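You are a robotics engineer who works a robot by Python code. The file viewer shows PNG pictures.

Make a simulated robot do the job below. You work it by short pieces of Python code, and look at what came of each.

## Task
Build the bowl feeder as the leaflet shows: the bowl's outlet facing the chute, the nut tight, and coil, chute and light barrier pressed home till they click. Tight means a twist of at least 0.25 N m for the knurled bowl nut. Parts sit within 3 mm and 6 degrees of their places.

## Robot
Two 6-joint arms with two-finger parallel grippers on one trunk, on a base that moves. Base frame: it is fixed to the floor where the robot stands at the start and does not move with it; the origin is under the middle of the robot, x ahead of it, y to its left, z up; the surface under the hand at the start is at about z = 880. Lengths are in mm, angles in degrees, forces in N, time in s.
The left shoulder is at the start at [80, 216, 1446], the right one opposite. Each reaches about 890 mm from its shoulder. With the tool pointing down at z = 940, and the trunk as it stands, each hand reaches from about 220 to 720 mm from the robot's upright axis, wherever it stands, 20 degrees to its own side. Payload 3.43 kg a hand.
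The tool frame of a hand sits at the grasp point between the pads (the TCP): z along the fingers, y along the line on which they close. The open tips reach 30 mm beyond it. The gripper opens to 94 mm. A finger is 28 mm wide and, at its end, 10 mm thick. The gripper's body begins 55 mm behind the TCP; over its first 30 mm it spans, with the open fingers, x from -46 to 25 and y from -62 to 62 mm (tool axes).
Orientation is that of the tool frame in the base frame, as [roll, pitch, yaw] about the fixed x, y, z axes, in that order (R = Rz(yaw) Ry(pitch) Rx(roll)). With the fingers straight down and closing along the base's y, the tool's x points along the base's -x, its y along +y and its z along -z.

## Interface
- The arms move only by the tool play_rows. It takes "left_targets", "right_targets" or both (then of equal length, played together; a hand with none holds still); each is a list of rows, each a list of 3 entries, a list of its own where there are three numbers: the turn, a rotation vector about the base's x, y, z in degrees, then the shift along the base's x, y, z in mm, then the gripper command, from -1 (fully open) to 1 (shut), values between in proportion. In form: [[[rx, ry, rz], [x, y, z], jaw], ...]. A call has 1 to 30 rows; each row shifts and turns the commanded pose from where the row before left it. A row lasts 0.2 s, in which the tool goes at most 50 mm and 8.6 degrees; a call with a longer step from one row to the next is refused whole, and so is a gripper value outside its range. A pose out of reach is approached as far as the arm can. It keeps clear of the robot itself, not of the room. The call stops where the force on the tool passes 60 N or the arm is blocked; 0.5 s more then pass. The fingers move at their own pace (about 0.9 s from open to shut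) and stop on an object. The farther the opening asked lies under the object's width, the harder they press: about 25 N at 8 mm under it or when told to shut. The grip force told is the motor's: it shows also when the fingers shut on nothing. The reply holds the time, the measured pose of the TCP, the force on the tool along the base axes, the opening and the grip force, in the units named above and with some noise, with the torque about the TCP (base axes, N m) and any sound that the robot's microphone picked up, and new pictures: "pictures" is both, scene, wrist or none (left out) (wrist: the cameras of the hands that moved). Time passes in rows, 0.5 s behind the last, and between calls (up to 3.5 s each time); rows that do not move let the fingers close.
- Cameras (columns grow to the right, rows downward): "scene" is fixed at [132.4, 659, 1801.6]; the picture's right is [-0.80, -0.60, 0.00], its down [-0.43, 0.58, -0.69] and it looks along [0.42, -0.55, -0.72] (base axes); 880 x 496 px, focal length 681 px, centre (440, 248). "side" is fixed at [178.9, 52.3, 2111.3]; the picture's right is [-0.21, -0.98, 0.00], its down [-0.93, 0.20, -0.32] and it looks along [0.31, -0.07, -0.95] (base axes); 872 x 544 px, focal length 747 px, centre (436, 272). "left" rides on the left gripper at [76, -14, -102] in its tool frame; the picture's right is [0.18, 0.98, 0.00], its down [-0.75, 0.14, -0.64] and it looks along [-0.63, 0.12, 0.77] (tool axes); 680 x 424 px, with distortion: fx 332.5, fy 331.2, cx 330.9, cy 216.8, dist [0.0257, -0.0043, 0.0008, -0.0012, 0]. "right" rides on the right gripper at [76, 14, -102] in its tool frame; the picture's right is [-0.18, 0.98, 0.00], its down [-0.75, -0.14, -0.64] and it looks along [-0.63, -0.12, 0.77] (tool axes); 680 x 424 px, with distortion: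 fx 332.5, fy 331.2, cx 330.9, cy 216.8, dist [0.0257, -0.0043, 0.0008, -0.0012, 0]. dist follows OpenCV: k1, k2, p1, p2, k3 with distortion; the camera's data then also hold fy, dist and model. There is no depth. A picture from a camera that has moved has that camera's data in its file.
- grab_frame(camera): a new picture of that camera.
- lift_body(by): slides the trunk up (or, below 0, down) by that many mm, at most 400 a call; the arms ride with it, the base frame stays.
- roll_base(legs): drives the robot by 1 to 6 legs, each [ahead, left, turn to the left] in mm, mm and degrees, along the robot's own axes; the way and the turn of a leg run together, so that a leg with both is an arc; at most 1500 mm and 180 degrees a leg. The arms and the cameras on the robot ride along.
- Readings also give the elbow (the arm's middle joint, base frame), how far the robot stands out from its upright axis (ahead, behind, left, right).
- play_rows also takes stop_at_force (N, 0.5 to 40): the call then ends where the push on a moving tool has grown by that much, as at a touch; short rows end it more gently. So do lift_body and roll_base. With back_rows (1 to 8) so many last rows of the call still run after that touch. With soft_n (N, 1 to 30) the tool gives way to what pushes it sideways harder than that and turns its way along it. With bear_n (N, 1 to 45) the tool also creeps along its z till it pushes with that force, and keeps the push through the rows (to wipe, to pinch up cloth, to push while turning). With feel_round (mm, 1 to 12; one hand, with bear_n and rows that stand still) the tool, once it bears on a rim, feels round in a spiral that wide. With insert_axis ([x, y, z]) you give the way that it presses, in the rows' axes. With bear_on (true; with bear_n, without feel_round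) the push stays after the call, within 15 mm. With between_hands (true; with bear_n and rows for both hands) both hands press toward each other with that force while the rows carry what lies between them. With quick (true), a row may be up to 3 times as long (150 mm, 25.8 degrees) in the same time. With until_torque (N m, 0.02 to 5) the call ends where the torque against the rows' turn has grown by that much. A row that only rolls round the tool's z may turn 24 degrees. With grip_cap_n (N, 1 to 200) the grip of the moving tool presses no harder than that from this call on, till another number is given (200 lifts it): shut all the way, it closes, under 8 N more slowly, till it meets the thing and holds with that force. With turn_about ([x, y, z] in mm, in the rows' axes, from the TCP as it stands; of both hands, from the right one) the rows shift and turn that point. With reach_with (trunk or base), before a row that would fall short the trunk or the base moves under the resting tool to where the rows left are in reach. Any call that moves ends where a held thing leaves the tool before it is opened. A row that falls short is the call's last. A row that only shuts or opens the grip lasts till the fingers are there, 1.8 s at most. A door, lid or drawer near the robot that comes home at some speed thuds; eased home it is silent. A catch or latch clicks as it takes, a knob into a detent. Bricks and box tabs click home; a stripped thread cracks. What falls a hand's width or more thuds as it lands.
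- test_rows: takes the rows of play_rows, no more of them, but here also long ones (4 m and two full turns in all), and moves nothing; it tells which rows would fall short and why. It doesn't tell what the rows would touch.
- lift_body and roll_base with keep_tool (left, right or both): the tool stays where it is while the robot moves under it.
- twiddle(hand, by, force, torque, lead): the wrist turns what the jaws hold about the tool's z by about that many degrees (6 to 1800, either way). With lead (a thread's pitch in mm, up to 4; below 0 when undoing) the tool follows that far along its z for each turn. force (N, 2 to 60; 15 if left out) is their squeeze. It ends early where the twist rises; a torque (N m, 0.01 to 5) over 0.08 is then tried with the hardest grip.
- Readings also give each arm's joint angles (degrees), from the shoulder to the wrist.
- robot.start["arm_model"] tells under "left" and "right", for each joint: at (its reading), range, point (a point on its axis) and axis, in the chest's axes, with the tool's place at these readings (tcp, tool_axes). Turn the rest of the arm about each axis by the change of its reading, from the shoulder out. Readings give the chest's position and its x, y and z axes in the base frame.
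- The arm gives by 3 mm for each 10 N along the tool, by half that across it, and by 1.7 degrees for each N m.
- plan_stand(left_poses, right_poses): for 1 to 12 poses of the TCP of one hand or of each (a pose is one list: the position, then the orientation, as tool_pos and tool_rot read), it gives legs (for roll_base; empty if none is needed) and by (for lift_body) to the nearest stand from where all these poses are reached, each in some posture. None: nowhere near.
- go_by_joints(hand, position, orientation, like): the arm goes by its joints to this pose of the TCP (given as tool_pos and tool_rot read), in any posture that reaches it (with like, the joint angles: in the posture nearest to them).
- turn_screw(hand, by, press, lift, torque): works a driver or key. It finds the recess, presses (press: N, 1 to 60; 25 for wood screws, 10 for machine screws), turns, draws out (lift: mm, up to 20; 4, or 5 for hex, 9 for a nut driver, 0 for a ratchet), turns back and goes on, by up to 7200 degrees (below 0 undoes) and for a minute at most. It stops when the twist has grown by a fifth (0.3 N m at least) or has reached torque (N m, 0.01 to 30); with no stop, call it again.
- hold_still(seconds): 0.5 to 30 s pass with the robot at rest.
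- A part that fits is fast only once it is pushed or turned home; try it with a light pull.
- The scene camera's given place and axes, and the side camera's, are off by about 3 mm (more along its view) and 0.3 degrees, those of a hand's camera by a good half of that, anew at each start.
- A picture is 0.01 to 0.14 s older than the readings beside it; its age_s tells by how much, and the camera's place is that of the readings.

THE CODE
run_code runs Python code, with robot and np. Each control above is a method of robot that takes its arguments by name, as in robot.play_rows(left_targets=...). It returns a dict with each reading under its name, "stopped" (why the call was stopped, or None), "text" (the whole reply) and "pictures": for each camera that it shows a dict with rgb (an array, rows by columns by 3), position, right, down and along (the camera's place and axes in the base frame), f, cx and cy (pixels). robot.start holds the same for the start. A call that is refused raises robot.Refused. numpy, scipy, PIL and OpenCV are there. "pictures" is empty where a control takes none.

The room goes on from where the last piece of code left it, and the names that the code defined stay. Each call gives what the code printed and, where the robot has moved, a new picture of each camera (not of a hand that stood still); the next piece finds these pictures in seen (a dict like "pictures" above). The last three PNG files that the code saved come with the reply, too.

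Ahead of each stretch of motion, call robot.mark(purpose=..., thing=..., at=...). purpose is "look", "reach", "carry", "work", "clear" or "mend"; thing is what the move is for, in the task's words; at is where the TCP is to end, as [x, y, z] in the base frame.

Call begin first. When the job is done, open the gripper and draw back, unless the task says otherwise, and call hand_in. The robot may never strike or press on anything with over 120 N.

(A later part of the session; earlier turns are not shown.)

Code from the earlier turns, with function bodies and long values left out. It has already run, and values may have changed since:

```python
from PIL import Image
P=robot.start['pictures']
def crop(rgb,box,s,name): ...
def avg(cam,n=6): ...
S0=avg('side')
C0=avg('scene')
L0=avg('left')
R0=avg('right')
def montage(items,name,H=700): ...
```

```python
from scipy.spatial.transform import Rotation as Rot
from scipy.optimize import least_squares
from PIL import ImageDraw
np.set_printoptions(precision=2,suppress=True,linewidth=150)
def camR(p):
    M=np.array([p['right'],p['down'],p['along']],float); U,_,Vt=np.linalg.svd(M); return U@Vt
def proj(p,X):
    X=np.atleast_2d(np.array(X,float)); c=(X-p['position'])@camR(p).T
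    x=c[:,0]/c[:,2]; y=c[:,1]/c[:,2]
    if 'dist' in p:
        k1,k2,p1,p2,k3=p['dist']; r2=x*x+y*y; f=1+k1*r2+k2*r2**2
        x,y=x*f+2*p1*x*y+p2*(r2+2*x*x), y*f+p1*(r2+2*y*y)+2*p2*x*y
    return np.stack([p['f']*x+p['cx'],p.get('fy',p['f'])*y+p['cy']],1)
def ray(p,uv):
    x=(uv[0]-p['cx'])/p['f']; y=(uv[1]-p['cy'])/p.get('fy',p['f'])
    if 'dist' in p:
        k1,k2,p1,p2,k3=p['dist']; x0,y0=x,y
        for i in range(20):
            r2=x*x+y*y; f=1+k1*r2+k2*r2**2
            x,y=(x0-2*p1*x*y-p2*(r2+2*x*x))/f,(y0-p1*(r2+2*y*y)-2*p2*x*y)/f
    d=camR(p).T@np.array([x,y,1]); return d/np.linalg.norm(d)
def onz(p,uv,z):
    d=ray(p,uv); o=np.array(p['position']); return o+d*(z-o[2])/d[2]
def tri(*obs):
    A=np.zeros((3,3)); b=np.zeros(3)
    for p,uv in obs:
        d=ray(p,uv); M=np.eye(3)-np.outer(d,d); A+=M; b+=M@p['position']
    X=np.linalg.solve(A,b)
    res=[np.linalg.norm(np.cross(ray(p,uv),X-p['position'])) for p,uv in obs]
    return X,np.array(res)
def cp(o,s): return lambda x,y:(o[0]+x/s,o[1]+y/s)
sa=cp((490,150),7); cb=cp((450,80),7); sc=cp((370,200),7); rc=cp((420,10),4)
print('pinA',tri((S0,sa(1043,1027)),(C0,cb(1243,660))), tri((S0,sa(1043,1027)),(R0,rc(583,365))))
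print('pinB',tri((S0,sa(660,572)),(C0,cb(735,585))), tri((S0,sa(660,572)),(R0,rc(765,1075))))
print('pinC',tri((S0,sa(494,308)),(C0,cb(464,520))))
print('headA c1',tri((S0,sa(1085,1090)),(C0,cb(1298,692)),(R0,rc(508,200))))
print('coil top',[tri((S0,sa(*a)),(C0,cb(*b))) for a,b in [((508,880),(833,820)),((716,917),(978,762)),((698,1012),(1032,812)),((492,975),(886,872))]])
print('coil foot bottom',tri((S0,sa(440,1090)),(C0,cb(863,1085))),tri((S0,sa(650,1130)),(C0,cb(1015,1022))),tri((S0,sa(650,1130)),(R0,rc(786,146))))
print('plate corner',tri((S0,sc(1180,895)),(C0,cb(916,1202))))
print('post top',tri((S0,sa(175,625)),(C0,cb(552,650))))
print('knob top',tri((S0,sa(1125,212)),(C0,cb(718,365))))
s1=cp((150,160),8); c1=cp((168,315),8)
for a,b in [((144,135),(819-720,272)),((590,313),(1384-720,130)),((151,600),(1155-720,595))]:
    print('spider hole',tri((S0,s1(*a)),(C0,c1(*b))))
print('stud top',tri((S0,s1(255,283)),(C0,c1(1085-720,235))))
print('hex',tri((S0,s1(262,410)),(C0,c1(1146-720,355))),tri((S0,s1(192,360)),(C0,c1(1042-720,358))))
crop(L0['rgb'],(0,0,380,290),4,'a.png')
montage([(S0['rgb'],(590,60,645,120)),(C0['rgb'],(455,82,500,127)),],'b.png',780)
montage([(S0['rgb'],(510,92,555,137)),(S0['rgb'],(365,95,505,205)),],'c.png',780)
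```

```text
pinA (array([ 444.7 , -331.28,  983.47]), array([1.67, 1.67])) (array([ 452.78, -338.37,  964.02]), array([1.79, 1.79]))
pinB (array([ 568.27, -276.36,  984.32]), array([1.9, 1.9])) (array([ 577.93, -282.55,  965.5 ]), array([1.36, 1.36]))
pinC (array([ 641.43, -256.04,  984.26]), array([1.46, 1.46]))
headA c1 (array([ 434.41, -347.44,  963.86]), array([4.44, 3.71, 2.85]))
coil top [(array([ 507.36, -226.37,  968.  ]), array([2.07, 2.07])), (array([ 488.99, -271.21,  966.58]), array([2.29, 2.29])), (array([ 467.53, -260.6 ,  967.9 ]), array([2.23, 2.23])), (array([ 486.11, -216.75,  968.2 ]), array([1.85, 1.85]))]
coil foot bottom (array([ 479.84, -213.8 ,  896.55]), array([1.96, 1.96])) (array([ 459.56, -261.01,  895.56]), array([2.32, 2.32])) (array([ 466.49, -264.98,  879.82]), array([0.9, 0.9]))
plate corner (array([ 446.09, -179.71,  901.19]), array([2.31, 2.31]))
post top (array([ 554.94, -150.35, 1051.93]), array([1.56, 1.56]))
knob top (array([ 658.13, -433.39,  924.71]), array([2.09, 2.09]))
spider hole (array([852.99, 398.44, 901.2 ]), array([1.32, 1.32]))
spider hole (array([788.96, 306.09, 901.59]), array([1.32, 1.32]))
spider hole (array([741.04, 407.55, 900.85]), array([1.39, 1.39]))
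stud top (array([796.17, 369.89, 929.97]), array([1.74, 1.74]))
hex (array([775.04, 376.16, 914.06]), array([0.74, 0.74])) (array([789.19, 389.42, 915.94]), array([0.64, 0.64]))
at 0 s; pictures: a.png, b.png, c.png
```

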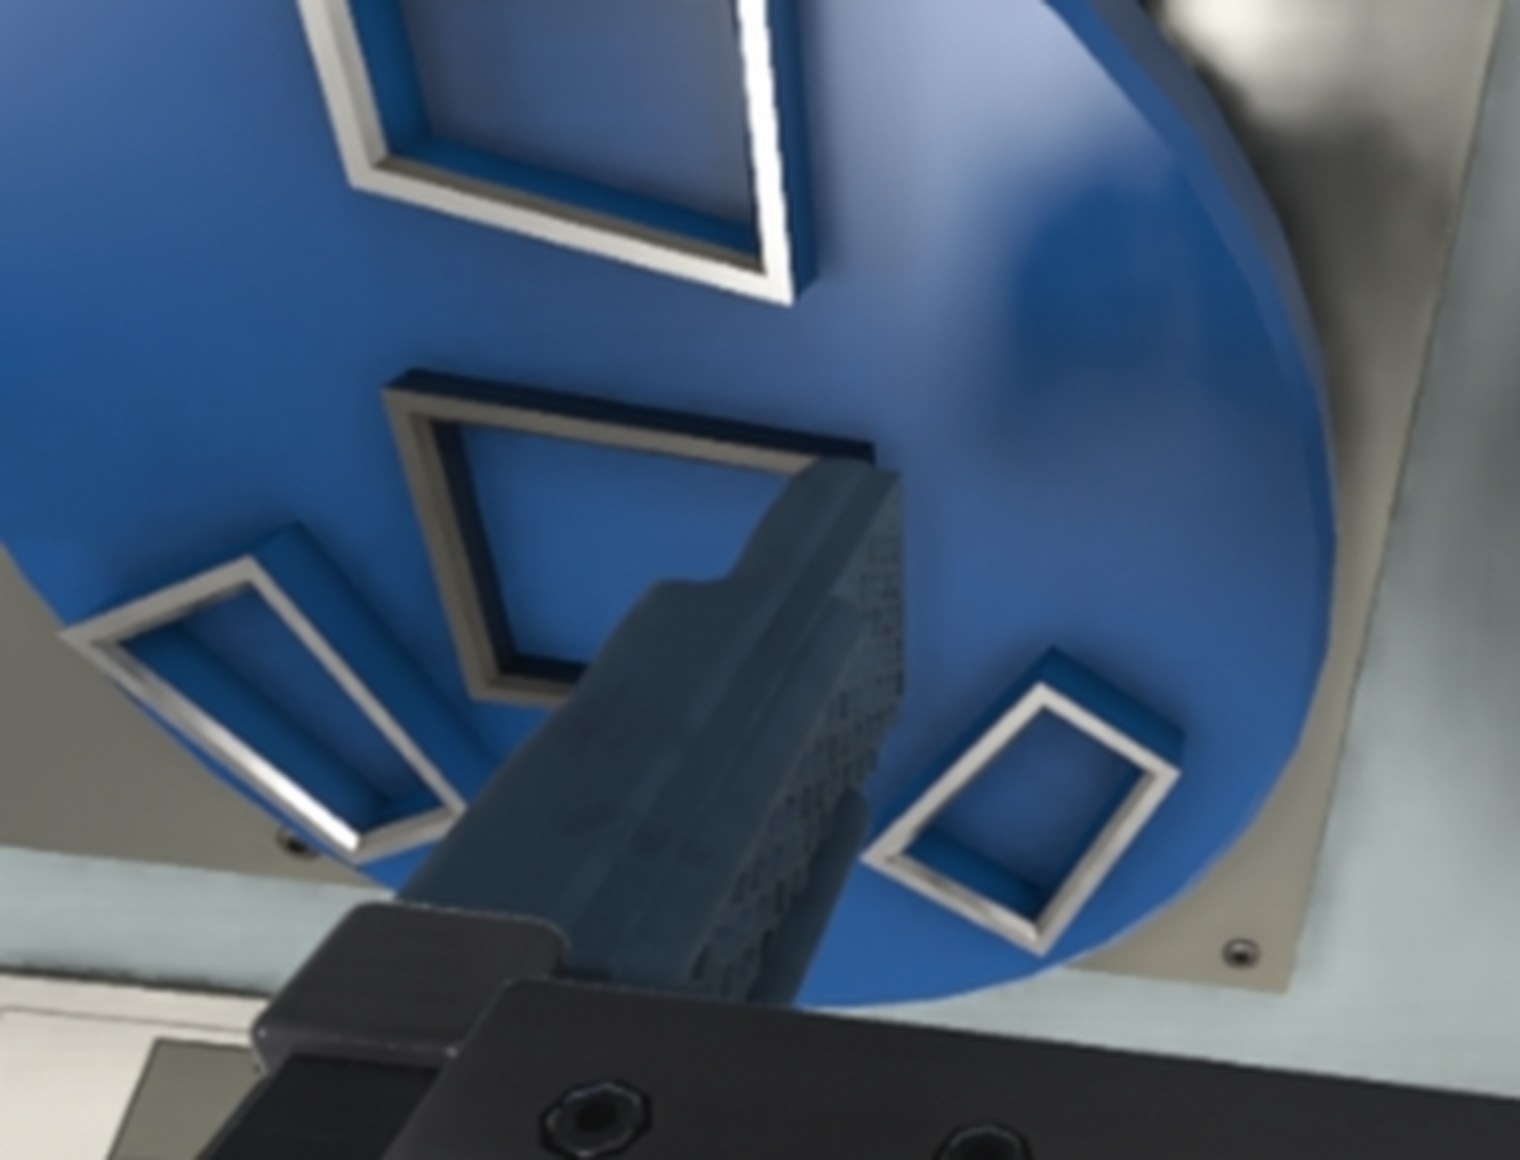

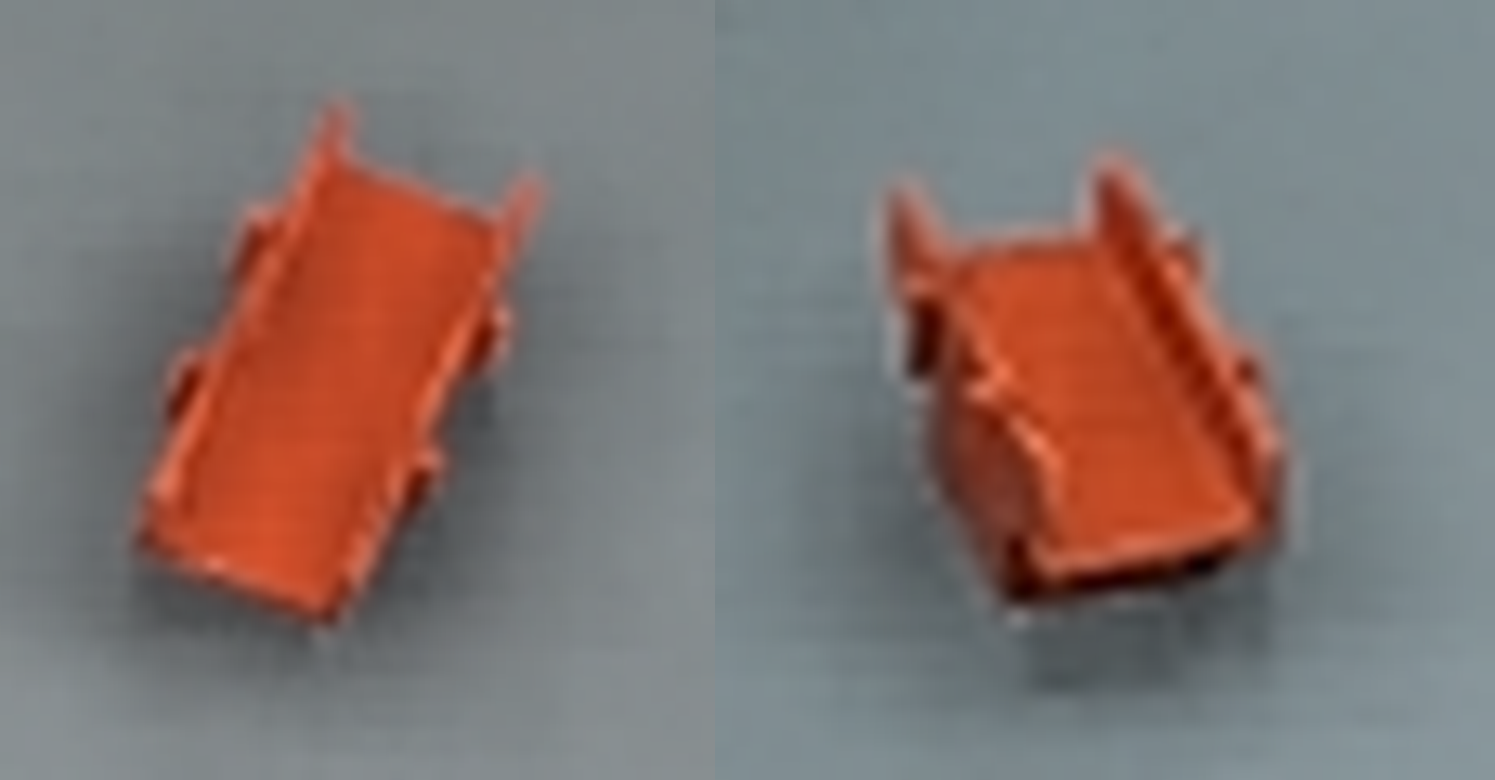

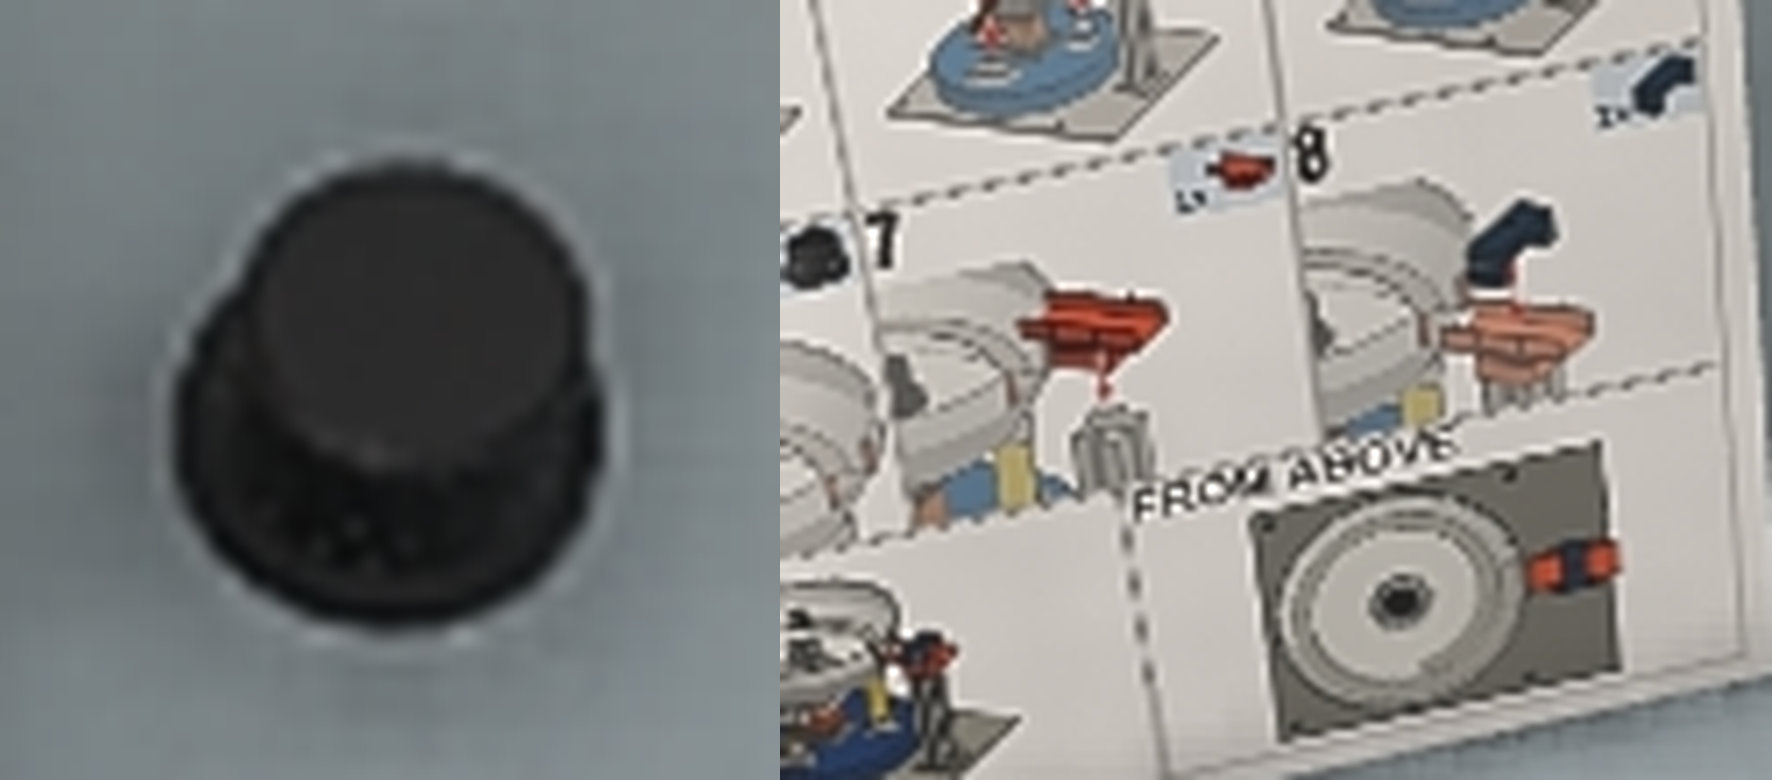

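```python
def toolpose(r,h):
    return np.array(r[h+'_tool_pos'],float), Rot.from_euler('xyz',r[h+'_tool_rot'],degrees=True).as_matrix()
def show(p,box,s,name,lines=[],pts=[],gamma=1.0,ret=False):
    rgb=p['rgb']
    if gamma!=1: rgb=(255*(rgb/255.)**gamma).astype(np.uint8)
    im=Image.fromarray(rgb).crop(box); im=im.resize((int(im.width*s),int(im.height*s)),Image.BICUBIC)
    d=ImageDraw.Draw(im)
    for L in lines:
        L=np.array(L,float); 
        LL=np.concatenate([np.linspace(a,b,6) for a,b in zip(L[:-1],L[1:])])
        uv=(proj(p,LL)-box[:2])*s; d.line([tuple(x) for x in uv],fill=(0,255,0),width=1)
    for X in pts:
        u,v=(proj(p,X)[0]-box[:2])*s; d.line([u-6,v,u+6,v],fill=(255,0,255)); d.line([u,v-6,u,v+6],fill=(255,0,255))
    if ret: return im
    im.save(name)
def fingers(t,R,w):
    out=[]
    for sg in (1,-1):
        out.append([t+R@np.array(q) for q in [(14,sg*w/2,-30),(14,sg*w/2,30),(-14,sg*w/2,30),(-14,sg*w/2,-30)]])
        out.append([t+R@np.array(q) for q in [(14,sg*w/2,30),(14,sg*(w/2+10),30),(14,sg*(w/2+10),10)]])
    return out
t,R=toolpose(robot.start,'right'); show(R0,(80,90,580,350),3.4,'a.png',fingers(t,R,94.1),gamma=0.6)
t,R=toolpose(robot.start,'left'); show(L0,(80,90,580,350),3.4,'b.png',fingers(t,R,94.1),gamma=0.6)
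show(L0,(400,0,680,310),4,'c.png',gamma=1.5)
print(robot.grab_frame(camera='right').keys())
```

```text
dict_keys(['stopped', 'text', 'taken', 'pictures'])
at 0 s; pictures: a.png, b.png, c.png
```

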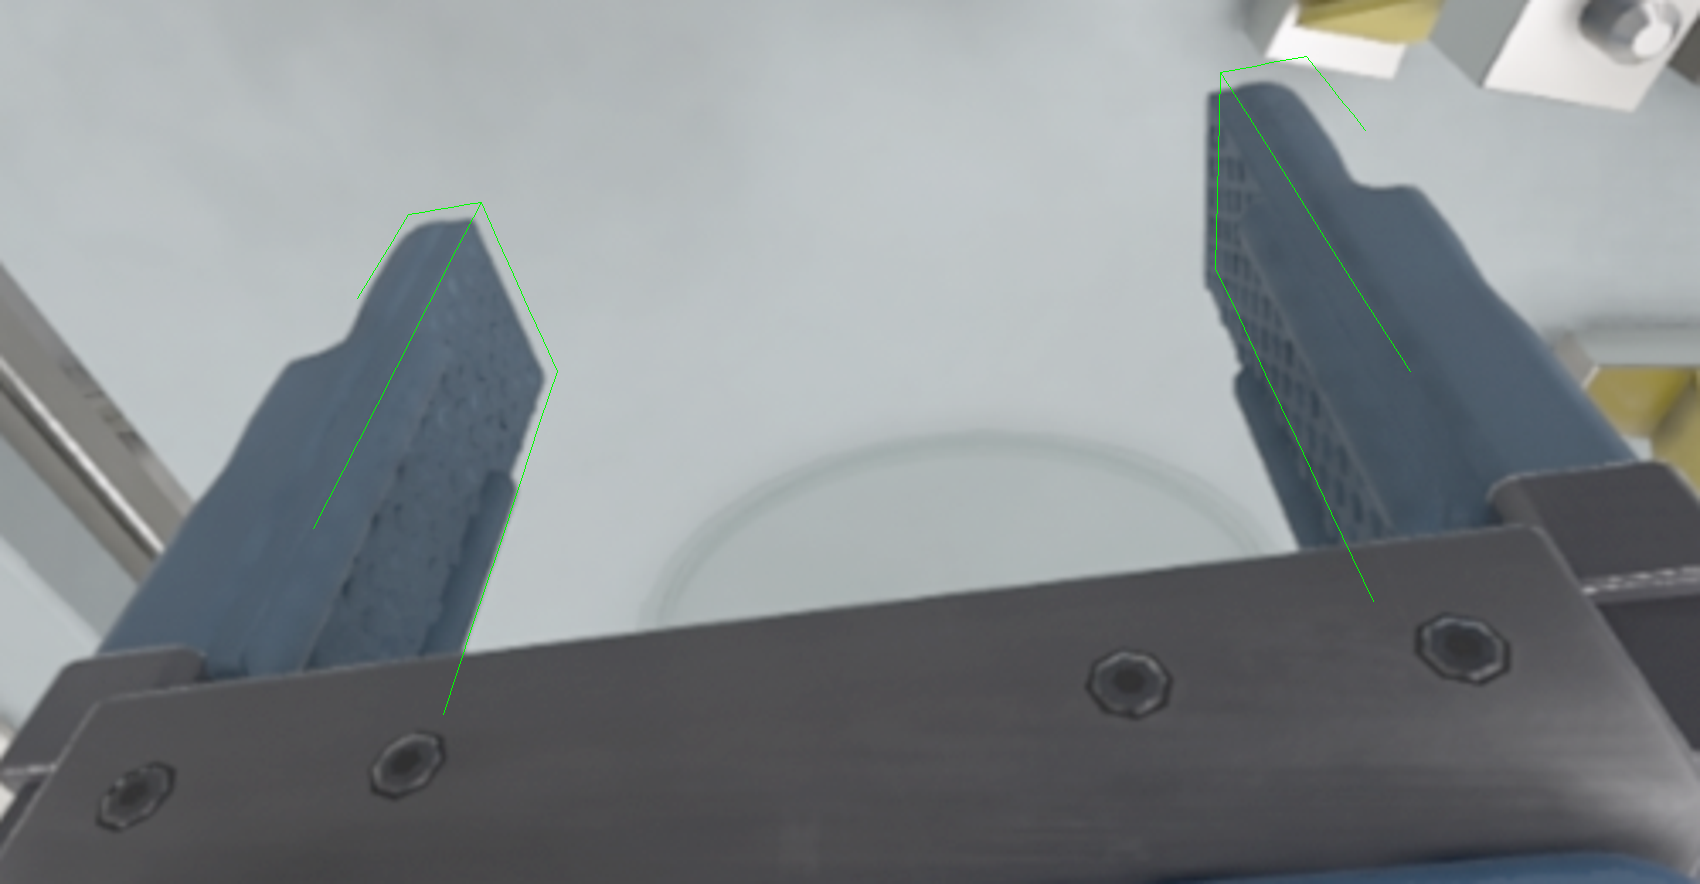

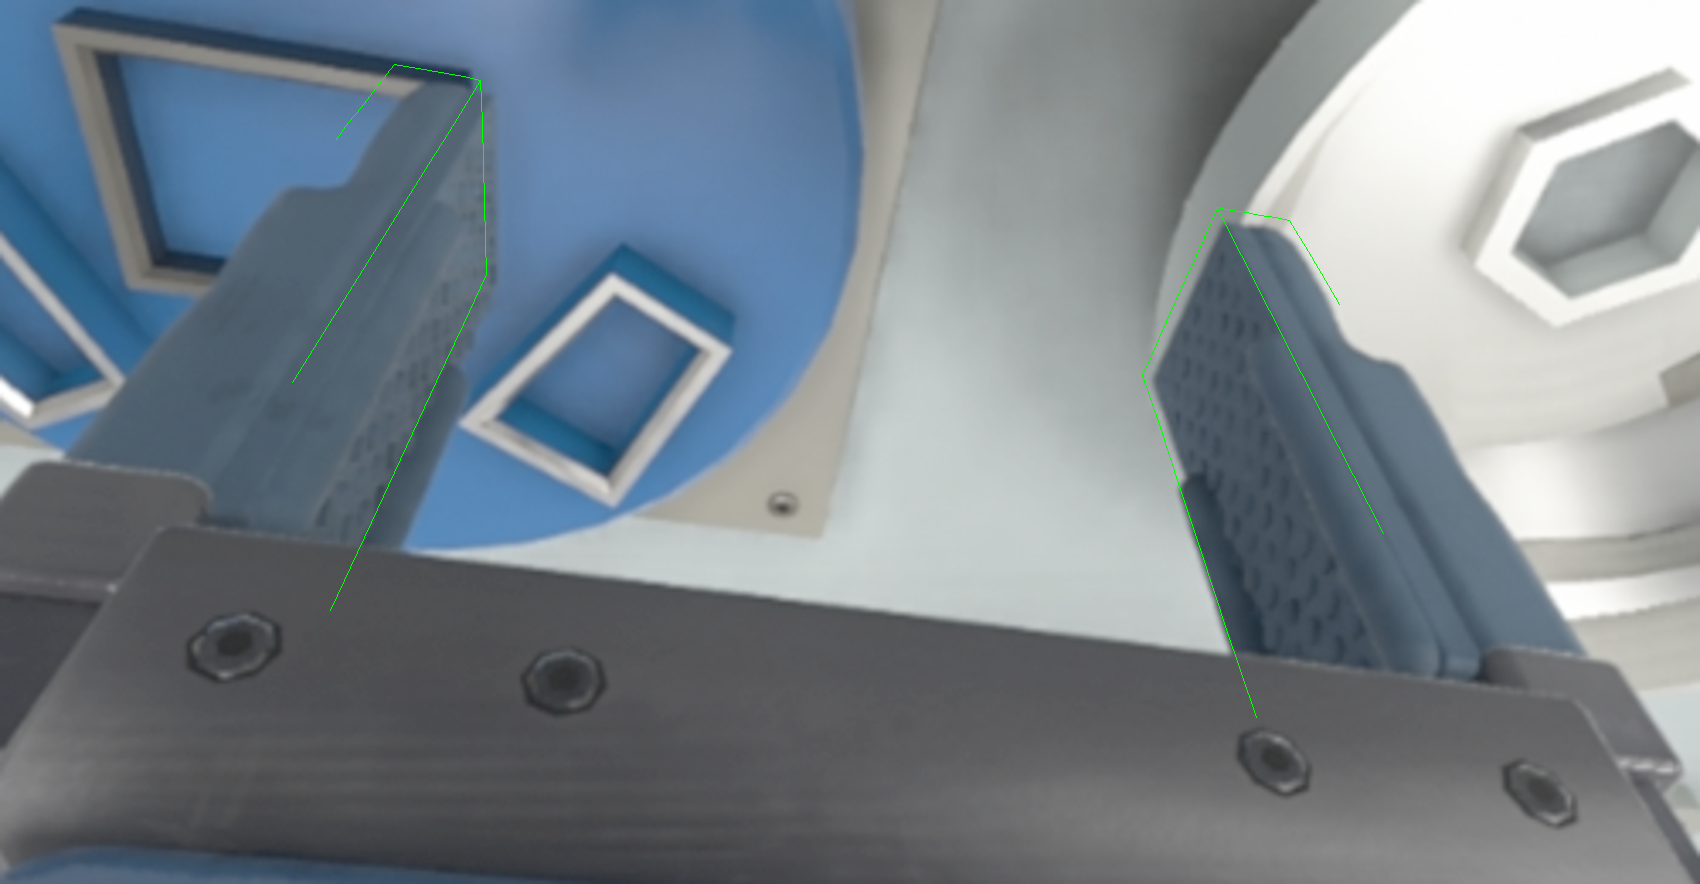

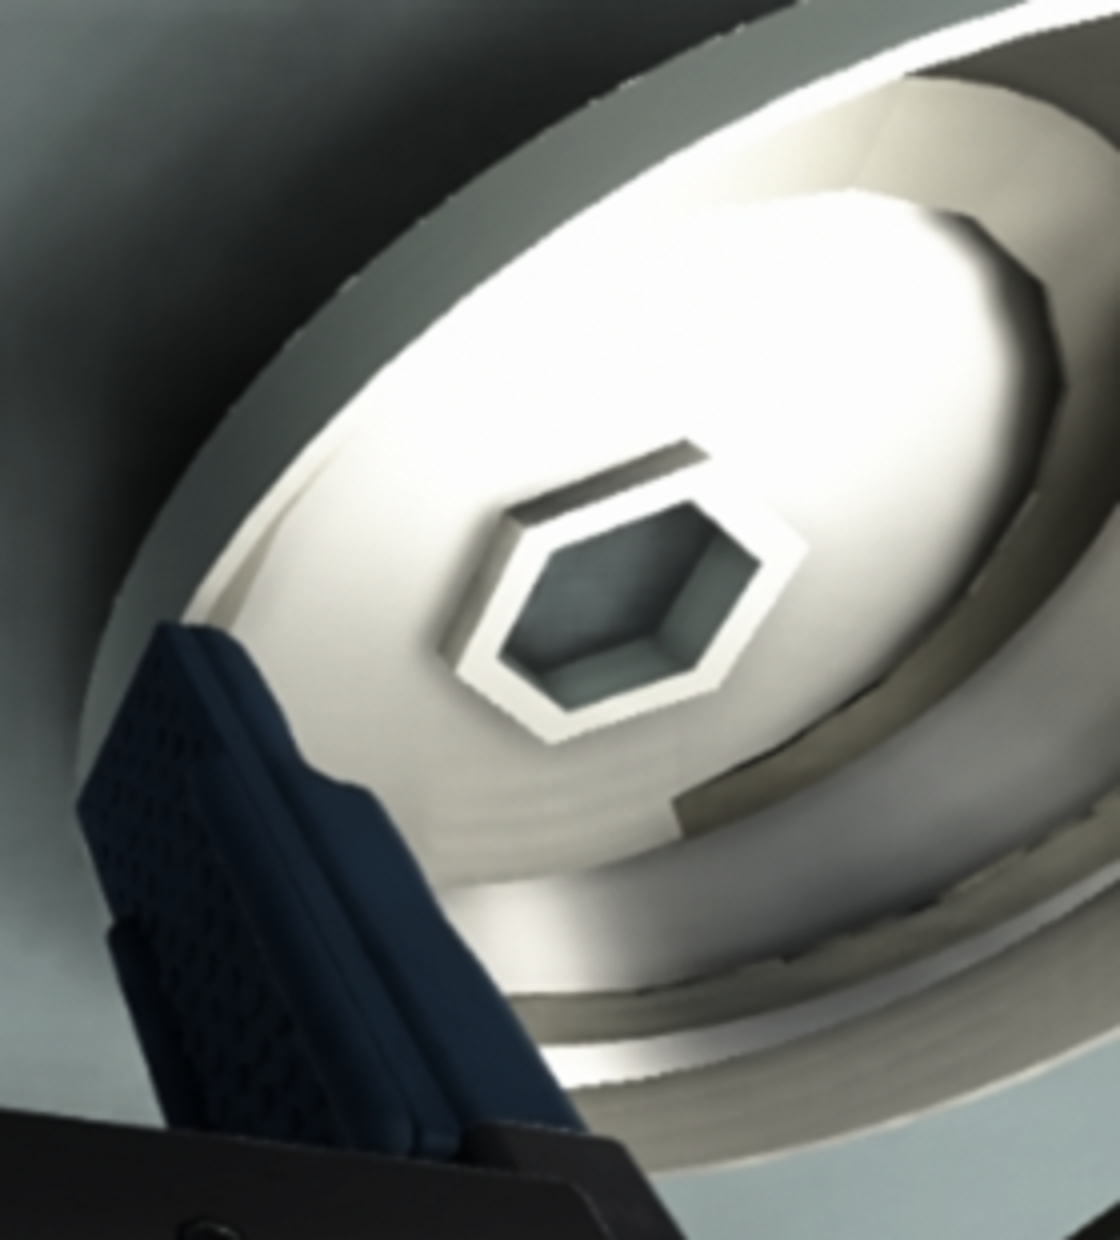

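```python
def avg(cam,n=6):
    ps=[robot.grab_frame(camera=cam)['pictures'][cam] for i in range(n)]
    p=dict(ps[-1]); p['rgb']=np.mean([q['rgb'].astype(float) for q in ps],0).round().astype(np.uint8)
    for k in ('position','right','down','along'): p[k]=np.mean([q[k] for q in ps],0)
    p['sd']=np.std([q['position'] for q in ps],0); p['cam']=cam
    return p
S0=avg('side'); C0=avg('scene'); L0=avg('left',12); R0=avg('right',12)
for h,p in (('left',L0),('right',R0)):
    t,R=toolpose(robot.start,h); q=P[h]
    print(h,p['position'],p['sd'],R.T@(q['position']-t)); 
    with np.printoptions(precision=4): print(camR(q)@R, camR(p))
```

```text
left [ 449.1   69.9 1102.1] [0. 0. 0.] [  76.8   -13.38 -102.28]
[[ 0.184   0.9829 -0.0014]
 [-0.7529  0.14   -0.6431]
 [-0.6319  0.1193  0.7658]] [[-0.184   0.9829 -0.0004]
 [ 0.7529  0.1411  0.6429]
 [ 0.6319  0.118  -0.766 ]]
right [ 384.7 -425.2 1102.5] [0. 0. 0.] [  75.78   13.22 -102.29]
[[-0.1844  0.9828 -0.0032]
 [-0.7527 -0.1433 -0.6426]
 [-0.6321 -0.1161  0.7662]] [[ 0.1844  0.9829  0.0012]
 [ 0.7538 -0.1422  0.6415]
 [ 0.6307 -0.1174 -0.7671]]
at 0 s; pictures: none, as the robot has not moved
```

```python
VIEWS={'S0':S0,'C0':C0,'L0':L0,'R0':R0}
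NOM={'right':dict(position=np.array([76.2,13.6,-102.3]),right=np.array([-.1842,.9829,0]),down=np.array([-.7532,-.1412,-.6425]),along=np.array([-.6315,-.1183,.7663])),
     'left':dict(position=np.array([76.2,-13.6,-102.3]),right=np.array([.1842,.9829,0]),down=np.array([-.7532,.1412,-.6425]),along=np.array([-.6315,.1183,.7663]))}
for h,k in (('right','RT'),('left','LT')):
    v=dict(R0 if h=='right' else L0); v.update(NOM[h]); v['tool']=True; VIEWS[k]=v
OBS=[] # (point, view, uv, sigma)
def add(name,*obs,sig=None):
    for v,uv in obs: OBS.append((name,v,np.array(uv,float),sig or (0.35 if VIEWS[v]['cam'] in('side','scene') else 0.6)))
la=cp((0,0),4); lb=cp((400,0),4); s2=cp((200,255),6); c2=cp((320-140,305),6); g=cp((80,90),3.4)
add('pinA',('S0',sa(1043,1027)),('C0',cb(1243,660)),('R0',rc(583,365)),sig=0.8)
add('pinB',('S0',sa(660,572)),('C0',cb(735,585)),('R0',rc(765,1075)),sig=0.9)
add('pinC',('S0',sa(494,308)),('C0',cb(464,520)),('R0',rc(757,1318)),sig=1)
add('hA1',('S0',sa(1085,1090)),('C0',cb(1298,692)),('R0',rc(508,200)))
add('hA2',('S0',sa(1088,988)),('C0',cb(1240,648)),('R0',rc(385,421)))
add('hA3',('S0',sa(990,982)),('C0',cb(1178,679)),('R0',rc(562,450)))
add('hA4',('C0',cb(1240,722)),('R0',rc(706,233)))
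add('hA1b',('R0',rc(431,153))); 
OBS.pop()
add('fA1b',('C0',cb(1226,893)),('R0',rc(237,96)))
add('fA1t',('C0',cb(1233,860)),('R0',rc(272,118)))
add('fA4t',('C0',cb(1188,882)),('R0',rc(388,139)))
add('fA3t',('C0',cb(1076,812)),('R0',rc(279,412)),('S0',sa(925,974)))
for i,(a,b) in enumerate([((508,880),(833,820)),((716,917),(978,762)),((698,1012),(1032,812)),((492,975),(886,872))]):
    add('ct%d'%i,('S0',sa(*a)),('C0',cb(*b)))
add('cf0b',('S0',sa(440,1090)),('C0',cb(863,1085)))
add('cf1b',('S0',sa(650,1130)),('C0',cb(1015,1022)),('R0',rc(786,146)))
add('cfl',('C0',cb(1032,902)),('S0',sa(676,1075)))
add('plate0',('S0',sc(1180,893)),('C0',cb(916,1202)))
add('plate1',('S0',sc(955,85)),('R0',rc(888,1010)))
add('post',('S0',sa(175,625)),('C0',cb(552,650)))
add('knob',('S0',sa(1125,212)),('C0',cb(718,365)))
for i,(a,b) in enumerate([((144,135),(819-720,272)),((590,313),(1384-720,130)),((151,600),(1155-720,595))]):
    add('sh%d'%i,('S0',s1(*a)),('C0',c1(*b)),sig=0.2)
add('stud',('S0',s1(255,283)),('C0',c1(1085-720,235)),sig=0.8)
for n,a,b in [('k1a',(541,748),(352,186)),('k1b',(330,773),(793,305)),('cs0',(537,645),(384,388)),('cs1',(493,455),(472,700)),
  ('k2a',(710,418),(60,635)),('k2b',(601,521),(250,555)),('k2c',(475,361),(468,808)),('k2d',(556,290),(358,866)),('k3a',(238,424),(862,858)),('scr',(682,185),(297,843))]:
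    add(n,('S0',sc(*a)),('L0',la(*b)))
# bowl hex inner corners
for i,(a,b,c) in enumerate([((456,392),(1240,452),(567,713)),((529,402),(1313,420),(497,656)),((548,478),(1381,454),(552,551)),((494,531),(1379,522),(692,499)),((423,516),(1306,559),(763,564)),((403,450),(1237,523),(697,668))]):
    add('bh%d'%i,('S0',s2(*a)),('C0',c2(*b)),('L0',lb(*c)))
GR={'RT':dict(tip=[(472,218),(546,376),(1209,93),(1206,280)],scr=[(135,795),(407,764),(1129,683),(1462,648)]),
    'LT':dict(tip=[(492,95),(497,282),(1226,223),(1152,380)],scr=[(234,646),(563,681),(1274,762),(1540,793)])}
CAMS=['side','scene','left','right']; CORR={c:np.zeros(6) for c in CAMS}; VC={}; PT={}; EXTRA=[]
def applyc(p,c):
    q=dict(p); M=camR(p); q['position']=p['position']+M.T@c[:3]
    M2=Rot.from_rotvec(np.radians(c[3:])).as_matrix().T@M
    q['right'],q['down'],q['along']=M2; return q
def V(k):
    if isinstance(k,str): return applyc(VIEWS[k],CORR[VIEWS[k]['cam']]+VC.get(k,0))
    return applyc(k,CORR[k['cam']])
GP=np.array([13,30,25,-62,22,40.,47.05])
def BA(verbose=True):
    global GP
    names=sorted({o[0] for o in OBS}); hv=sorted({o[1] for o in OBS if VIEWS[o[1]]['cam'] in('left','right')})
    for n in names:
        if n not in PT: PT[n]=tri(*[(V(o[1]),o[2]) for o in OBS if o[0]==n])[0]
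    byv={}
    for o in OBS: byv.setdefault(o[1],[]).append(o)
    idx={n:i for i,n in enumerate(names)}
    pre={v:(np.array([idx[o[0]] for o in os]),np.array([o[2] for o in os]),np.array([o[3] for o in os])[:,None]) for v,os in byv.items()}
    x0=np.concatenate([CORR[c] for c in CAMS]+[VC.get(v,np.zeros(6)) for v in hv]+[GP]+[PT[n] for n in names])
    def un(x):
        cc={c:x[6*i:6*i+6] for i,c in enumerate(CAMS)}; o=24
        vc={v:x[o+6*i:o+6*i+6] for i,v in enumerate(hv)}; o+=6*len(hv)
        return cc,vc,x[o:o+7],x[o+7:].reshape(-1,3)
    def f(x):
        cc,vc,gp,X=un(x); r=[]
        for v,(ii,uv,sg) in pre.items():
            p=applyc(VIEWS[v],cc[VIEWS[v]['cam']]+vc.get(v,0)); r.append(((proj(p,X[ii])-uv)/sg).ravel())
        a,zt,xs,zs,y1,y2,w=gp
        for v,d in GR.items():
            p=applyc(VIEWS[v],cc[VIEWS[v]['cam']])
            r.append(((proj(p,[(a,-w,zt),(-a,-w,zt),(a,w,zt),(-a,w,zt)])-np.array([g(*u) for u in d['tip']]))/0.7).ravel())
            r.append(((proj(p,[(xs,y,zs) for y in(-y2,-y1,y1,y2)])-np.array([g(*u) for u in d['scr']]))/0.5).ravel())
        r.append([(zt-30)/0.7,(xs-25)/3,(w-47.05)/0.3])
        for c in CAMS: r.append(cc[c]/(np.array([3,3,5,.3,.3,.3]) if c in('side','scene') else np.array([1.5,1.5,2,.17,.17,.17])))
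        for v in hv: r.append(vc[v]/np.array([.3,.3,.3,.06,.06,.06]))
        D={n:X[i] for n,i in idx.items()}
        for e in EXTRA: r.append(np.atleast_1d(e(D)))
        return np.concatenate(r)
    s=least_squares(f,x0,loss='soft_l1',f_scale=1.5,max_nfev=30)
    cc,vc,GP,X=un(s.x); CORR.update(cc); VC.update(vc)
    for n,i in idx.items(): PT[n]=X[i]
    if verbose:
        for c in CAMS: print(c,CORR[c])
        print('GP',GP,'cost',s.cost)
        for o in OBS:
            e=proj(V(o[1]),PT[o[0]])[0]-o[2]
            if np.linalg.norm(e)>2.5*o[3]: print('  res',o[0],o[1],e)
def samez(ns,sig=0.2): return lambda D:(np.array([D[n][2] for n in ns])-np.mean([D[n][2] for n in ns]))/sig
EXTRA+= [samez(['pinA','pinB','pinC']),samez(['hA1','hA2','hA3','hA4']),samez(['fA1b','cf0b','cf1b']),samez(['fA1t','fA4t','fA3t']),samez(['ct0','ct1','ct2','ct3']),
  samez(['plate0','plate1']),samez(['sh0','sh1','sh2']),samez(['k1a','k1b','k2a','k2b','k2c','k2d','k3a']),samez(['cs0','cs1']),samez(['bh%d'%i for i in range(6)])]
BA()
for n in sorted(PT): print(n,PT[n])
```

```text
side [-0.46  0.96 -2.47  0.04  0.11 -0.1 ]
scene [ 0.61  2.14  2.48  0.09 -0.17 -0.  ]
left [-0.68 -0.3  -5.19  0.06 -0.    0.14]
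right [ 1.61 -0.29 -4.12 -0.06  0.06 -0.13]
GP [ 13.75  29.16  25.09 -65.73  21.51  39.19  48.18] cost 81.37556731938122
  res hA3 S0 [ 1.18 -0.23]
  res ct1 C0 [ 0.13 -1.01]
  res knob C0 [ 0.25 -0.97]
  res k2c S0 [1.31 0.54]
  res k3a S0 [-0.91 -0.43]
bh0 [550.78 245.21 901.01]
bh1 [542.35 226.2  901.01]
bh2 [521.56 223.79 901.03]
bh3 [509.27 240.37 901.08]
bh4 [517.54 259.31 901.05]
bh5 [537.77 261.87 901.03]
cf0b [ 483.42 -217.92  888.88]
cf1b [ 463.   -265.79  888.74]
cfl [ 463.59 -261.2   936.98]
cs0 [533.59 -42.43 925.29]
cs1 [583.34 -42.02 925.32]
ct0 [ 509.98 -228.65  964.5 ]
ct1 [ 491.41 -273.22  964.5 ]
ct2 [ 470.08 -263.08  964.5 ]
ct3 [ 488.63 -219.02  964.5 ]
fA1b [ 440.46 -345.98  888.92]
fA1t [ 440.66 -345.56  901.96]
fA3t [ 484.61 -338.69  901.8 ]
fA4t [ 446.41 -329.57  901.97]
hA1 [ 434.65 -345.67  964.68]
hA2 [ 456.31 -353.45  964.67]
hA3 [ 463.54 -333.48  964.52]
hA4 [ 441.69 -325.82  964.71]
k1a [506.83 -37.36 929.18]
k1b [511.06  12.69 929.19]
k2a [579.49 -95.39 929.25]
k2b [560.26 -64.3  929.27]
k2c [603.81 -44.77 929.22]
k2d [619.45 -65.62 929.22]
k3a [602.14  17.6  929.24]
knob [ 661.43 -435.9   922.73]
pinA [ 449.6  -339.    972.53]
pinB [ 572.99 -283.    972.51]
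pinC [ 647.36 -261.3   972.56]
plate0 [ 449.91 -184.04  893.03]
plate1 [ 666.12 -180.12  892.78]
post [ 557.49 -152.15 1048.46]
scr [ 655.72 -107.18  888.09]
sh0 [854.94 398.8  898.61]
sh1 [791.14 306.16 898.61]
sh2 [742.44 407.79 898.59]
stud [796.7  370.22 929.41]
at 0 s; pictures: none, as the robot has not moved
```

```python
import inspect
_ls=least_squares
def least_squares(f,x0,**k):
    return _ls(f,x0,method='lm',x_scale='jac')
BA()
for n in sorted(PT): print(n,PT[n])
```

```text
side [-0.09 -0.46  0.09  0.    0.   -0.07]
scene [-1.66  1.93  2.59 -0.18 -0.28 -0.04]
left [-0.68 -1.29 -1.09  0.01 -0.03  0.03]
right [ 1.72 -1.15 -0.01 -0.01 -0.04 -0.18]
GP [ 13.42  29.66  24.44 -62.93  21.02  38.28  47.09] cost 39.67644722247555
  res k2c S0 [1.22 0.8 ]
  res k2c L0 [0.93 1.18]
bh0 [554.46 248.23 893.02]
bh1 [546.07 228.98 892.99]
bh2 [524.97 226.57 893.01]
bh3 [512.5  243.28 893.09]
bh4 [520.79 262.43 893.07]
bh5 [541.23 265.04 893.05]
cf0b [ 486.85 -217.32  880.05]
cf1b [ 466.03 -264.52  880.04]
cfl [ 468.14 -263.29  923.9 ]
cs0 [534.76 -40.66 925.17]
cs1 [583.93 -40.25 925.19]
ct0 [ 514.94 -230.35  951.69]
ct1 [ 496.05 -275.08  951.65]
ct2 [ 474.66 -265.04  951.69]
ct3 [ 493.42 -220.75  951.7 ]
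fA1b [ 443.33 -345.53  880.07]
fA1t [ 443.69 -344.93  892.8 ]
fA3t [ 488.3  -338.31  892.67]
fA4t [ 449.52 -328.65  892.83]
hA1 [ 437.58 -345.01  956.98]
hA2 [ 459.69 -352.96  956.92]
hA3 [ 467.05 -332.46  956.74]
hA4 [ 444.84 -324.56  956.93]
k1a [508.41 -35.76 928.79]
k1b [512.39  13.65 928.81]
k2a [580.55 -93.23 928.82]
k2b [561.24 -62.35 928.87]
k2c [604.48 -42.77 928.83]
k2d [620.1  -63.76 928.79]
k3a [602.6   18.49 928.82]
knob [ 669.24 -441.19  905.35]
pinA [ 452.53 -338.52  965.75]
pinB [ 577.13 -282.2   965.76]
pinC [ 651.88 -260.57  965.81]
plate0 [ 452.78 -182.8   885.25]
plate1 [ 670.15 -179.32  885.26]
post [ 562.43 -152.81 1037.9 ]
scr [ 656.54 -105.27  887.73]
sh0 [861.52 402.99 888.45]
sh1 [797.17 309.59 888.45]
sh2 [748.2  411.89 888.45]
stud [803.93 373.97 917.75]
at 0 s; pictures: none, as the robot has not moved
```

```python
EXTRA.append(lambda D:(D['cf1b'][2]-880)/1.0)
BA(False)
S,C,L,Rr=V('S0'),V('C0'),V('L0'),V('R0')
def vert(p,X,uv):
    # z of point below/above X seen at uv
    zs=np.arange(850,1200,0.05); e=np.linalg.norm(proj(p,np.c_[np.full(len(zs),X[0]),np.full(len(zs),X[1]),zs])-uv,axis=1); return round(zs[e.argmin()],2),round(e.min(),2)
zk=PT['k1a'][2]; print(zk)
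K3=[onz(L,la(*u),zk) for u in [(862,858),(1041,681),(1181,772),(1043,956)]]
K2=[onz(L,la(*u),zk) for u in [(250,555),(468,808),(358,866),(60,635)]]
K1=[onz(L,la(793,305),zk),onz(L,la(352,186),zk),onz(S,sc(566,851),zk),onz(S,sc(364,920),zk)]
for K in (K1,K2,K3):
    K=np.array(K); print(K[:,:2].tolist(), np.linalg.norm(K-np.roll(K,-1,0),axis=1), K.mean(0))
    a=(K[1]+K[2]-K[0]-K[3]); print('  dir to narrow',np.degrees(np.arctan2(a[1],a[0])))
print('disc z',vert(L,K3[1],la(1053,645)),vert(L,K2[0],la(297,522)),vert(L,K1[0],la(817,274)),vert(L,PT['cs0'],la(412,368)))
for z in (927.3,):
    K=np.array([onz(L,la(*u),z) for u in [(900,853),(1043,708),(1147,773),(1038,920)]]); print(K,np.linalg.norm(K-np.roll(K,-1,0),axis=1))
print('coil sock',onz(S,sc(287,698),925.2),onz(L,la(875,444),917),onz(L,la(430,418),923.7),onz(L,la(500,673),923.7))
print('foot A',[onz(Rr,rc(*u),892.8) for u in [(272,118),(388,139),(279,412),(129,386)]], vert(Rr,PT['hA1'],rc(431,153)),vert(Rr,PT['hA2'],rc(322,366)))
print('headB',[onz(S,sa(*u),957) for u in [(610,541),(708,545),(706,637),(608,633)]])
print('headC',[onz(S,sa(*u),957) for u in [(433,300),(520,264),(555,343),(467,380)]])
print('coil foot',onz(C,cb(777,998),880),onz(S,sa(465,928),890),vert(C,PT['cf0b'],cb(863,1055)))
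print('barrier',[onz(S,sa(*u),910) for u in [(348,177),(525,160),(533,228),(353,245)]], tri((S,sa(525,160)),(C,cb(330,552))),tri((S,sa(533,228)),(C,cb(383,585))))
print('post peg',[onz(S,sa(*u),PT['post'][2]) for u in [(138,611),(202,600),(212,638),(147,651)]])
print('post body',tri((S,sa(124,714)),(C,cb(570,738))),tri((S,sa(246,691)),(C,cb(631,678))),tri((S,sa(90,603)),(C,cb(478,690))))
n=cp((510,92),780/45); print('nut',onz(S,n(390,425),884),onz(S,n(420,315),905))
print(PT['ct0'],PT['ct1'],PT['ct2'],PT['ct3'])
```

```text
928.7819917151785
[[512.3598092004916, 13.70332883637927], [508.38658909226666, -35.645362543126325], [482.68598326660594, -36.71191430831479], [476.13529466521175, 12.742510913177362]] [49.51 25.72 49.89 36.24] [494.89 -11.48 928.78]
  dir to narrow -88.5056687927053
[[561.715734486076, -62.652797712031855], [603.6065555462478, -43.160286596486046], [619.9356955003386, -63.60341890165856], [580.6081790144474, -93.25960681511054]] [46.2  26.16 49.26 35.97] [591.47 -65.67 928.78]
  dir to narrow 31.179930872305217
[[602.85507566632, 18.70650493820377], [562.0178274145799, 46.53342039850055], [575.1236412524818, 69.37826540221904], [620.4474259081679, 49.74093321388715]] [49.42 26.34 49.4  35.67] [590.11  46.09 928.78]
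  dir to narrow 151.15058277466315
disc z (np.float64(918.0), np.float64(0.25)) (np.float64(917.9), np.float64(0.36)) (np.float64(917.15), np.float64(0.99)) (np.float64(918.0), np.float64(0.03))
[[601.88  24.6  927.3 ]
 [567.9   46.88 927.3 ]
 [577.43  64.   927.3 ]
 [613.16  48.26 927.3 ]] [40.63 19.59 39.05 26.21]
coil sock [533.65  19.68 925.2 ] [534.23  19.96 917.  ] [538.74 -36.63 923.7 ] [579.4  -35.89 923.7 ]
foot A [array([ 443.72, -344.87,  892.8 ]), array([ 449.6 , -328.52,  892.8 ]), array([ 488.26, -338.64,  892.8 ]), array([ 479.36, -362.52,  892.8 ])] (np.float64(939.6), np.float64(0.84)) (np.float64(939.5), np.float64(0.71))
headB [array([ 590.73, -274.66,  957.  ]), array([ 584.96, -297.19,  957.  ]), array([ 562.45, -290.39,  957.  ]), array([ 568.18, -267.99,  957.  ])]
headC [array([ 660.16, -249.4 ,  957.  ]), array([ 665.08, -272.46,  957.  ]), array([ 643.13, -275.29,  957.  ]), array([ 638.08, -252.05,  957.  ])]
coil foot [ 522.77 -232.61  880.  ] [ 523.03 -231.73  890.  ] (np.float64(891.0), np.float64(0.91))
barrier [array([ 717.24, -249.26,  910.  ]), array([ 712.64, -294.44,  910.  ]), array([ 693.85, -291.48,  910.  ]), array([ 698.6 , -245.78,  910.  ])] (array([ 716.16, -296.84,  901.73]), array([0.14, 0.14])) (array([ 696.48, -294.15,  901.19]), array([1.08, 1.08]))
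post peg [array([ 567.18, -145.65, 1037.88]), array([ 566.81, -160.06, 1037.88]), array([ 557.65, -160.06, 1037.88]), array([ 557.61, -145.36, 1037.88])]
post body (array([ 547.8 , -138.93, 1026.84]), array([0.27, 0.27])) (array([ 547.28, -166.46, 1027.64]), array([0.24, 0.24])) (array([ 573.72, -137.15, 1030.13]), array([0.29, 0.29]))
nut [ 849.03 -272.75  884.  ] [ 849.78 -273.57  905.  ]
[ 514.95 -230.35  951.67] [ 496.05 -275.08  951.63] [ 474.66 -265.04  951.66] [ 493.43 -220.75  951.68]
at 0 s; pictures: none, as the robot has not moved
```

```python
from scipy.interpolate import PchipInterpolator
ST=robot.start; LOG=[]
def Rpsi(psi):
    a=np.radians(psi); x=np.array([np.cos(a),np.sin(a),0]); z=np.array([0,0,-1.]); return np.c_[x,np.cross(z,x),z]
def psiof(R): return np.degrees(np.arctan2(R[1,0],R[0,0]))%360
JAW={'left':94.,'right':94.}
def rep(r,hands=('left','right')):
    global ST; ST=r; LOG.append(r)
    print('t',r['time'],'stopped',r['stopped'],{k:v for k,v in r.items() if k not in robot.start},'chest',r.get('chest position'))
    for h in hands:
        t,R=toolpose(r,h); print(' ',h,t,'psi %.1f'%psiof(R),'tilt',np.degrees(R[:2,2]),'F',r[h+'_contact_force'],'T',r[h+'_torque'],'w',r[h+'_width'],'g',r[h+'_grasp_force'],'q',r[h+'_joint angles'])
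    return r
def path(h,wps,v=35,w=8.0):
    # wps: (pos, psi (unwrapped, near the present one) [, width]); returns sampler and number of rows
    t,R=toolpose(ST,h); p0=psiof(R)
    A=[np.r_[t,p0,JAW[h]]]
    for q in wps: A.append(np.r_[q[0],q[1],q[2] if len(q)>2 else A[-1][4]])
    A=np.array(A,float); d=np.maximum(np.maximum(np.linalg.norm(np.diff(A[:,:3],axis=0),axis=1)/v,abs(np.diff(A[:,3]))/w),1e-3)
    s=np.r_[0,np.cumsum(d)]; return PchipInterpolator(s/s[-1],A),s[-1],R
def ease(n):
    k=min(2,n//3); w=np.ones(n)
    for i in range(k): w[i]=w[-1-i]=(i+1)/(k+1)
    return np.r_[0,np.cumsum(w)]/w.sum()
def mkrows(spec,v=35,w=8.0,level=True,n=None):
    ps={h:path(h,wp,v,w) for h,wp in spec.items()}
    n=n or int(np.ceil(max(p[1] for p in ps.values())))+1
    while True:
        out={}; ok=True
        for h,(f,_,R) in ps.items():
            u=ease(n); A=f(u); rows=[]
            tilt=Rot.from_matrix(R@Rpsi(psiof(R)).T).as_rotvec()
            if not level or np.degrees(np.linalg.norm(tilt))<0.3: tilt=tilt*0
            Rs=[Rot.from_rotvec(tilt*(1-ui)).as_matrix()@Rpsi(a[3]) for ui,a in zip(u,A)]
            for i in range(n):
                rv=Rot.from_matrix(Rs[i+1]@Rs[i].T).as_rotvec(degrees=True); dp=A[i+1,:3]-A[i,:3]
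                if np.linalg.norm(rv)>8.5 or np.linalg.norm(dp)>49: ok=False
                rows.append([rv.round(3).tolist(),dp.round(3).tolist(),float(np.clip(1-A[i+1,4]/47,-1,1))])
            out[h+'_targets']=rows
        if ok: return out
        n+=1
def move(v=35,w=8.0,test=False,level=True,n=None,**kw):
    spec={h:kw.pop(h) for h in ('left','right') if h in kw}
    rows=mkrows(spec,v,w,level,n); n=len(next(iter(rows.values())))
    if test:
        print(n,robot.test_rows(**{k:r[:30] for k,r in rows.items()})['text']); return
    for i in range(0,n,30):
        r=robot.play_rows(**{k:x[i:i+30] for k,x in rows.items()},**kw)
        if r['stopped']: break
    for h in spec: JAW[h]=47*(1-rows[h+'_targets'][-1][2])
    return rep(r,spec)
def grip(h,wd,**kw):
    JAW[h]=wd
    return rep(robot.play_rows(**{h+'_targets':[[[0,0,0],[0,0,0],1-wd/47]]},**kw),[h])
def step(h,d,n=1,rv=(0,0,0),still=0,**kw):
    j=1-JAW[h]/47
    return rep(robot.play_rows(**{h+'_targets':[[(np.array(rv)/max(n,1)).tolist(),(np.array(d)/max(n,1)).tolist(),j]]*n+[[[0,0,0],[0,0,0],j]]*still},**kw),[h])
def snap(k,cam,n=5):
    p=avg(cam,n); VIEWS[k]=p
    if cam in NOM: p['tp']=toolpose(ST,cam)
    return V(k)
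def camtool(p):
    # tool pose implied by a hand camera's given place
    Mn=camR(NOM[p['cam']]); R=camR(p).T@Mn; return p['position']-R@NOM[p['cam']]['position'],R
robot.mark(purpose='reach',thing='coil',at=[495,-248,961])
r=rep(robot.lift_body(by=58)); print(r['text'])
snap('L1','left'); snap('R1','right')
for k in('L1','R1'): print(camtool(VIEWS[k])[0],psiof(camtool(VIEWS[k])[1]))
```

```text
t 1.3 stopped None {} chest [0.9, -0.0, 1503.2]
  left [ 525.5   83.3 1057.3] psi 180.0 tilt [-0.  -0.1] F [0.0, -0.1, 0.3] T [0.0, 0.0, 0.02] w 94.1 g 0.0 q [-16.6, 19.7, 0.0, 92.8, 0.0, -112.5, 16.6]
  right [ 460.7 -438.3 1056.1] psi 180.0 tilt [-0.2 -0.1] F [-0.4, 0.8, -0.6] T [-0.02, 0.01, 0.02] w 94.1 g 0.2 q [30.4, 16.2, 0.0, 98.0, 0.0, -114.2, -30.4]
time: 1.3
left_tool_pos: [525.5, 83.3, 1057.3]
left_tool_rot: [-179.9, 0.0, 180.0]
left_contact_force: [0.0, -0.1, 0.3]
left_torque: [0.0, 0.0, 0.02]
left_width: 94.1
left_grasp_force: 0.0
left_joint angles: [-16.6, 19.7, 0.0, 92.8, 0.0, -112.5, 16.6]
left_elbow: [230.7, 170.7, 1175.1]
right_tool_pos: [460.7, -438.3, 1056.1]
right_tool_rot: [-179.9, -0.2, 180.0]
right_contact_force: [-0.4, 0.8, -0.6]
right_torque: [-0.02, 0.01, 0.02]
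right_width: 94.1
right_grasp_force: 0.2
right_joint angles: [30.4, 16.2, 0.0, 98.0, 0.0, -114.2, -30.4]
right_elbow: [198.7, -287.3, 1166.7]
trunk travel left (down, up): [-835.0, 5.0]
robot x, y, heading: [3.5, -2.6, 0.1]
stands out: [573.0, 332.0, 304.0, 501.0]
chest position: [0.9, -0.0, 1503.2]
chest axes: [[1.0, 0.0, -0.0003], [0.0, 1.0, 0.0001], [0.0003, -0.0001, 1.0]]
[ 524.84   83.99 1057.77] 180.05536981485685
[ 460.54 -438.31 1057.06] 180.02108821353423
at 1 s; pictures: scene, right, left, side
```

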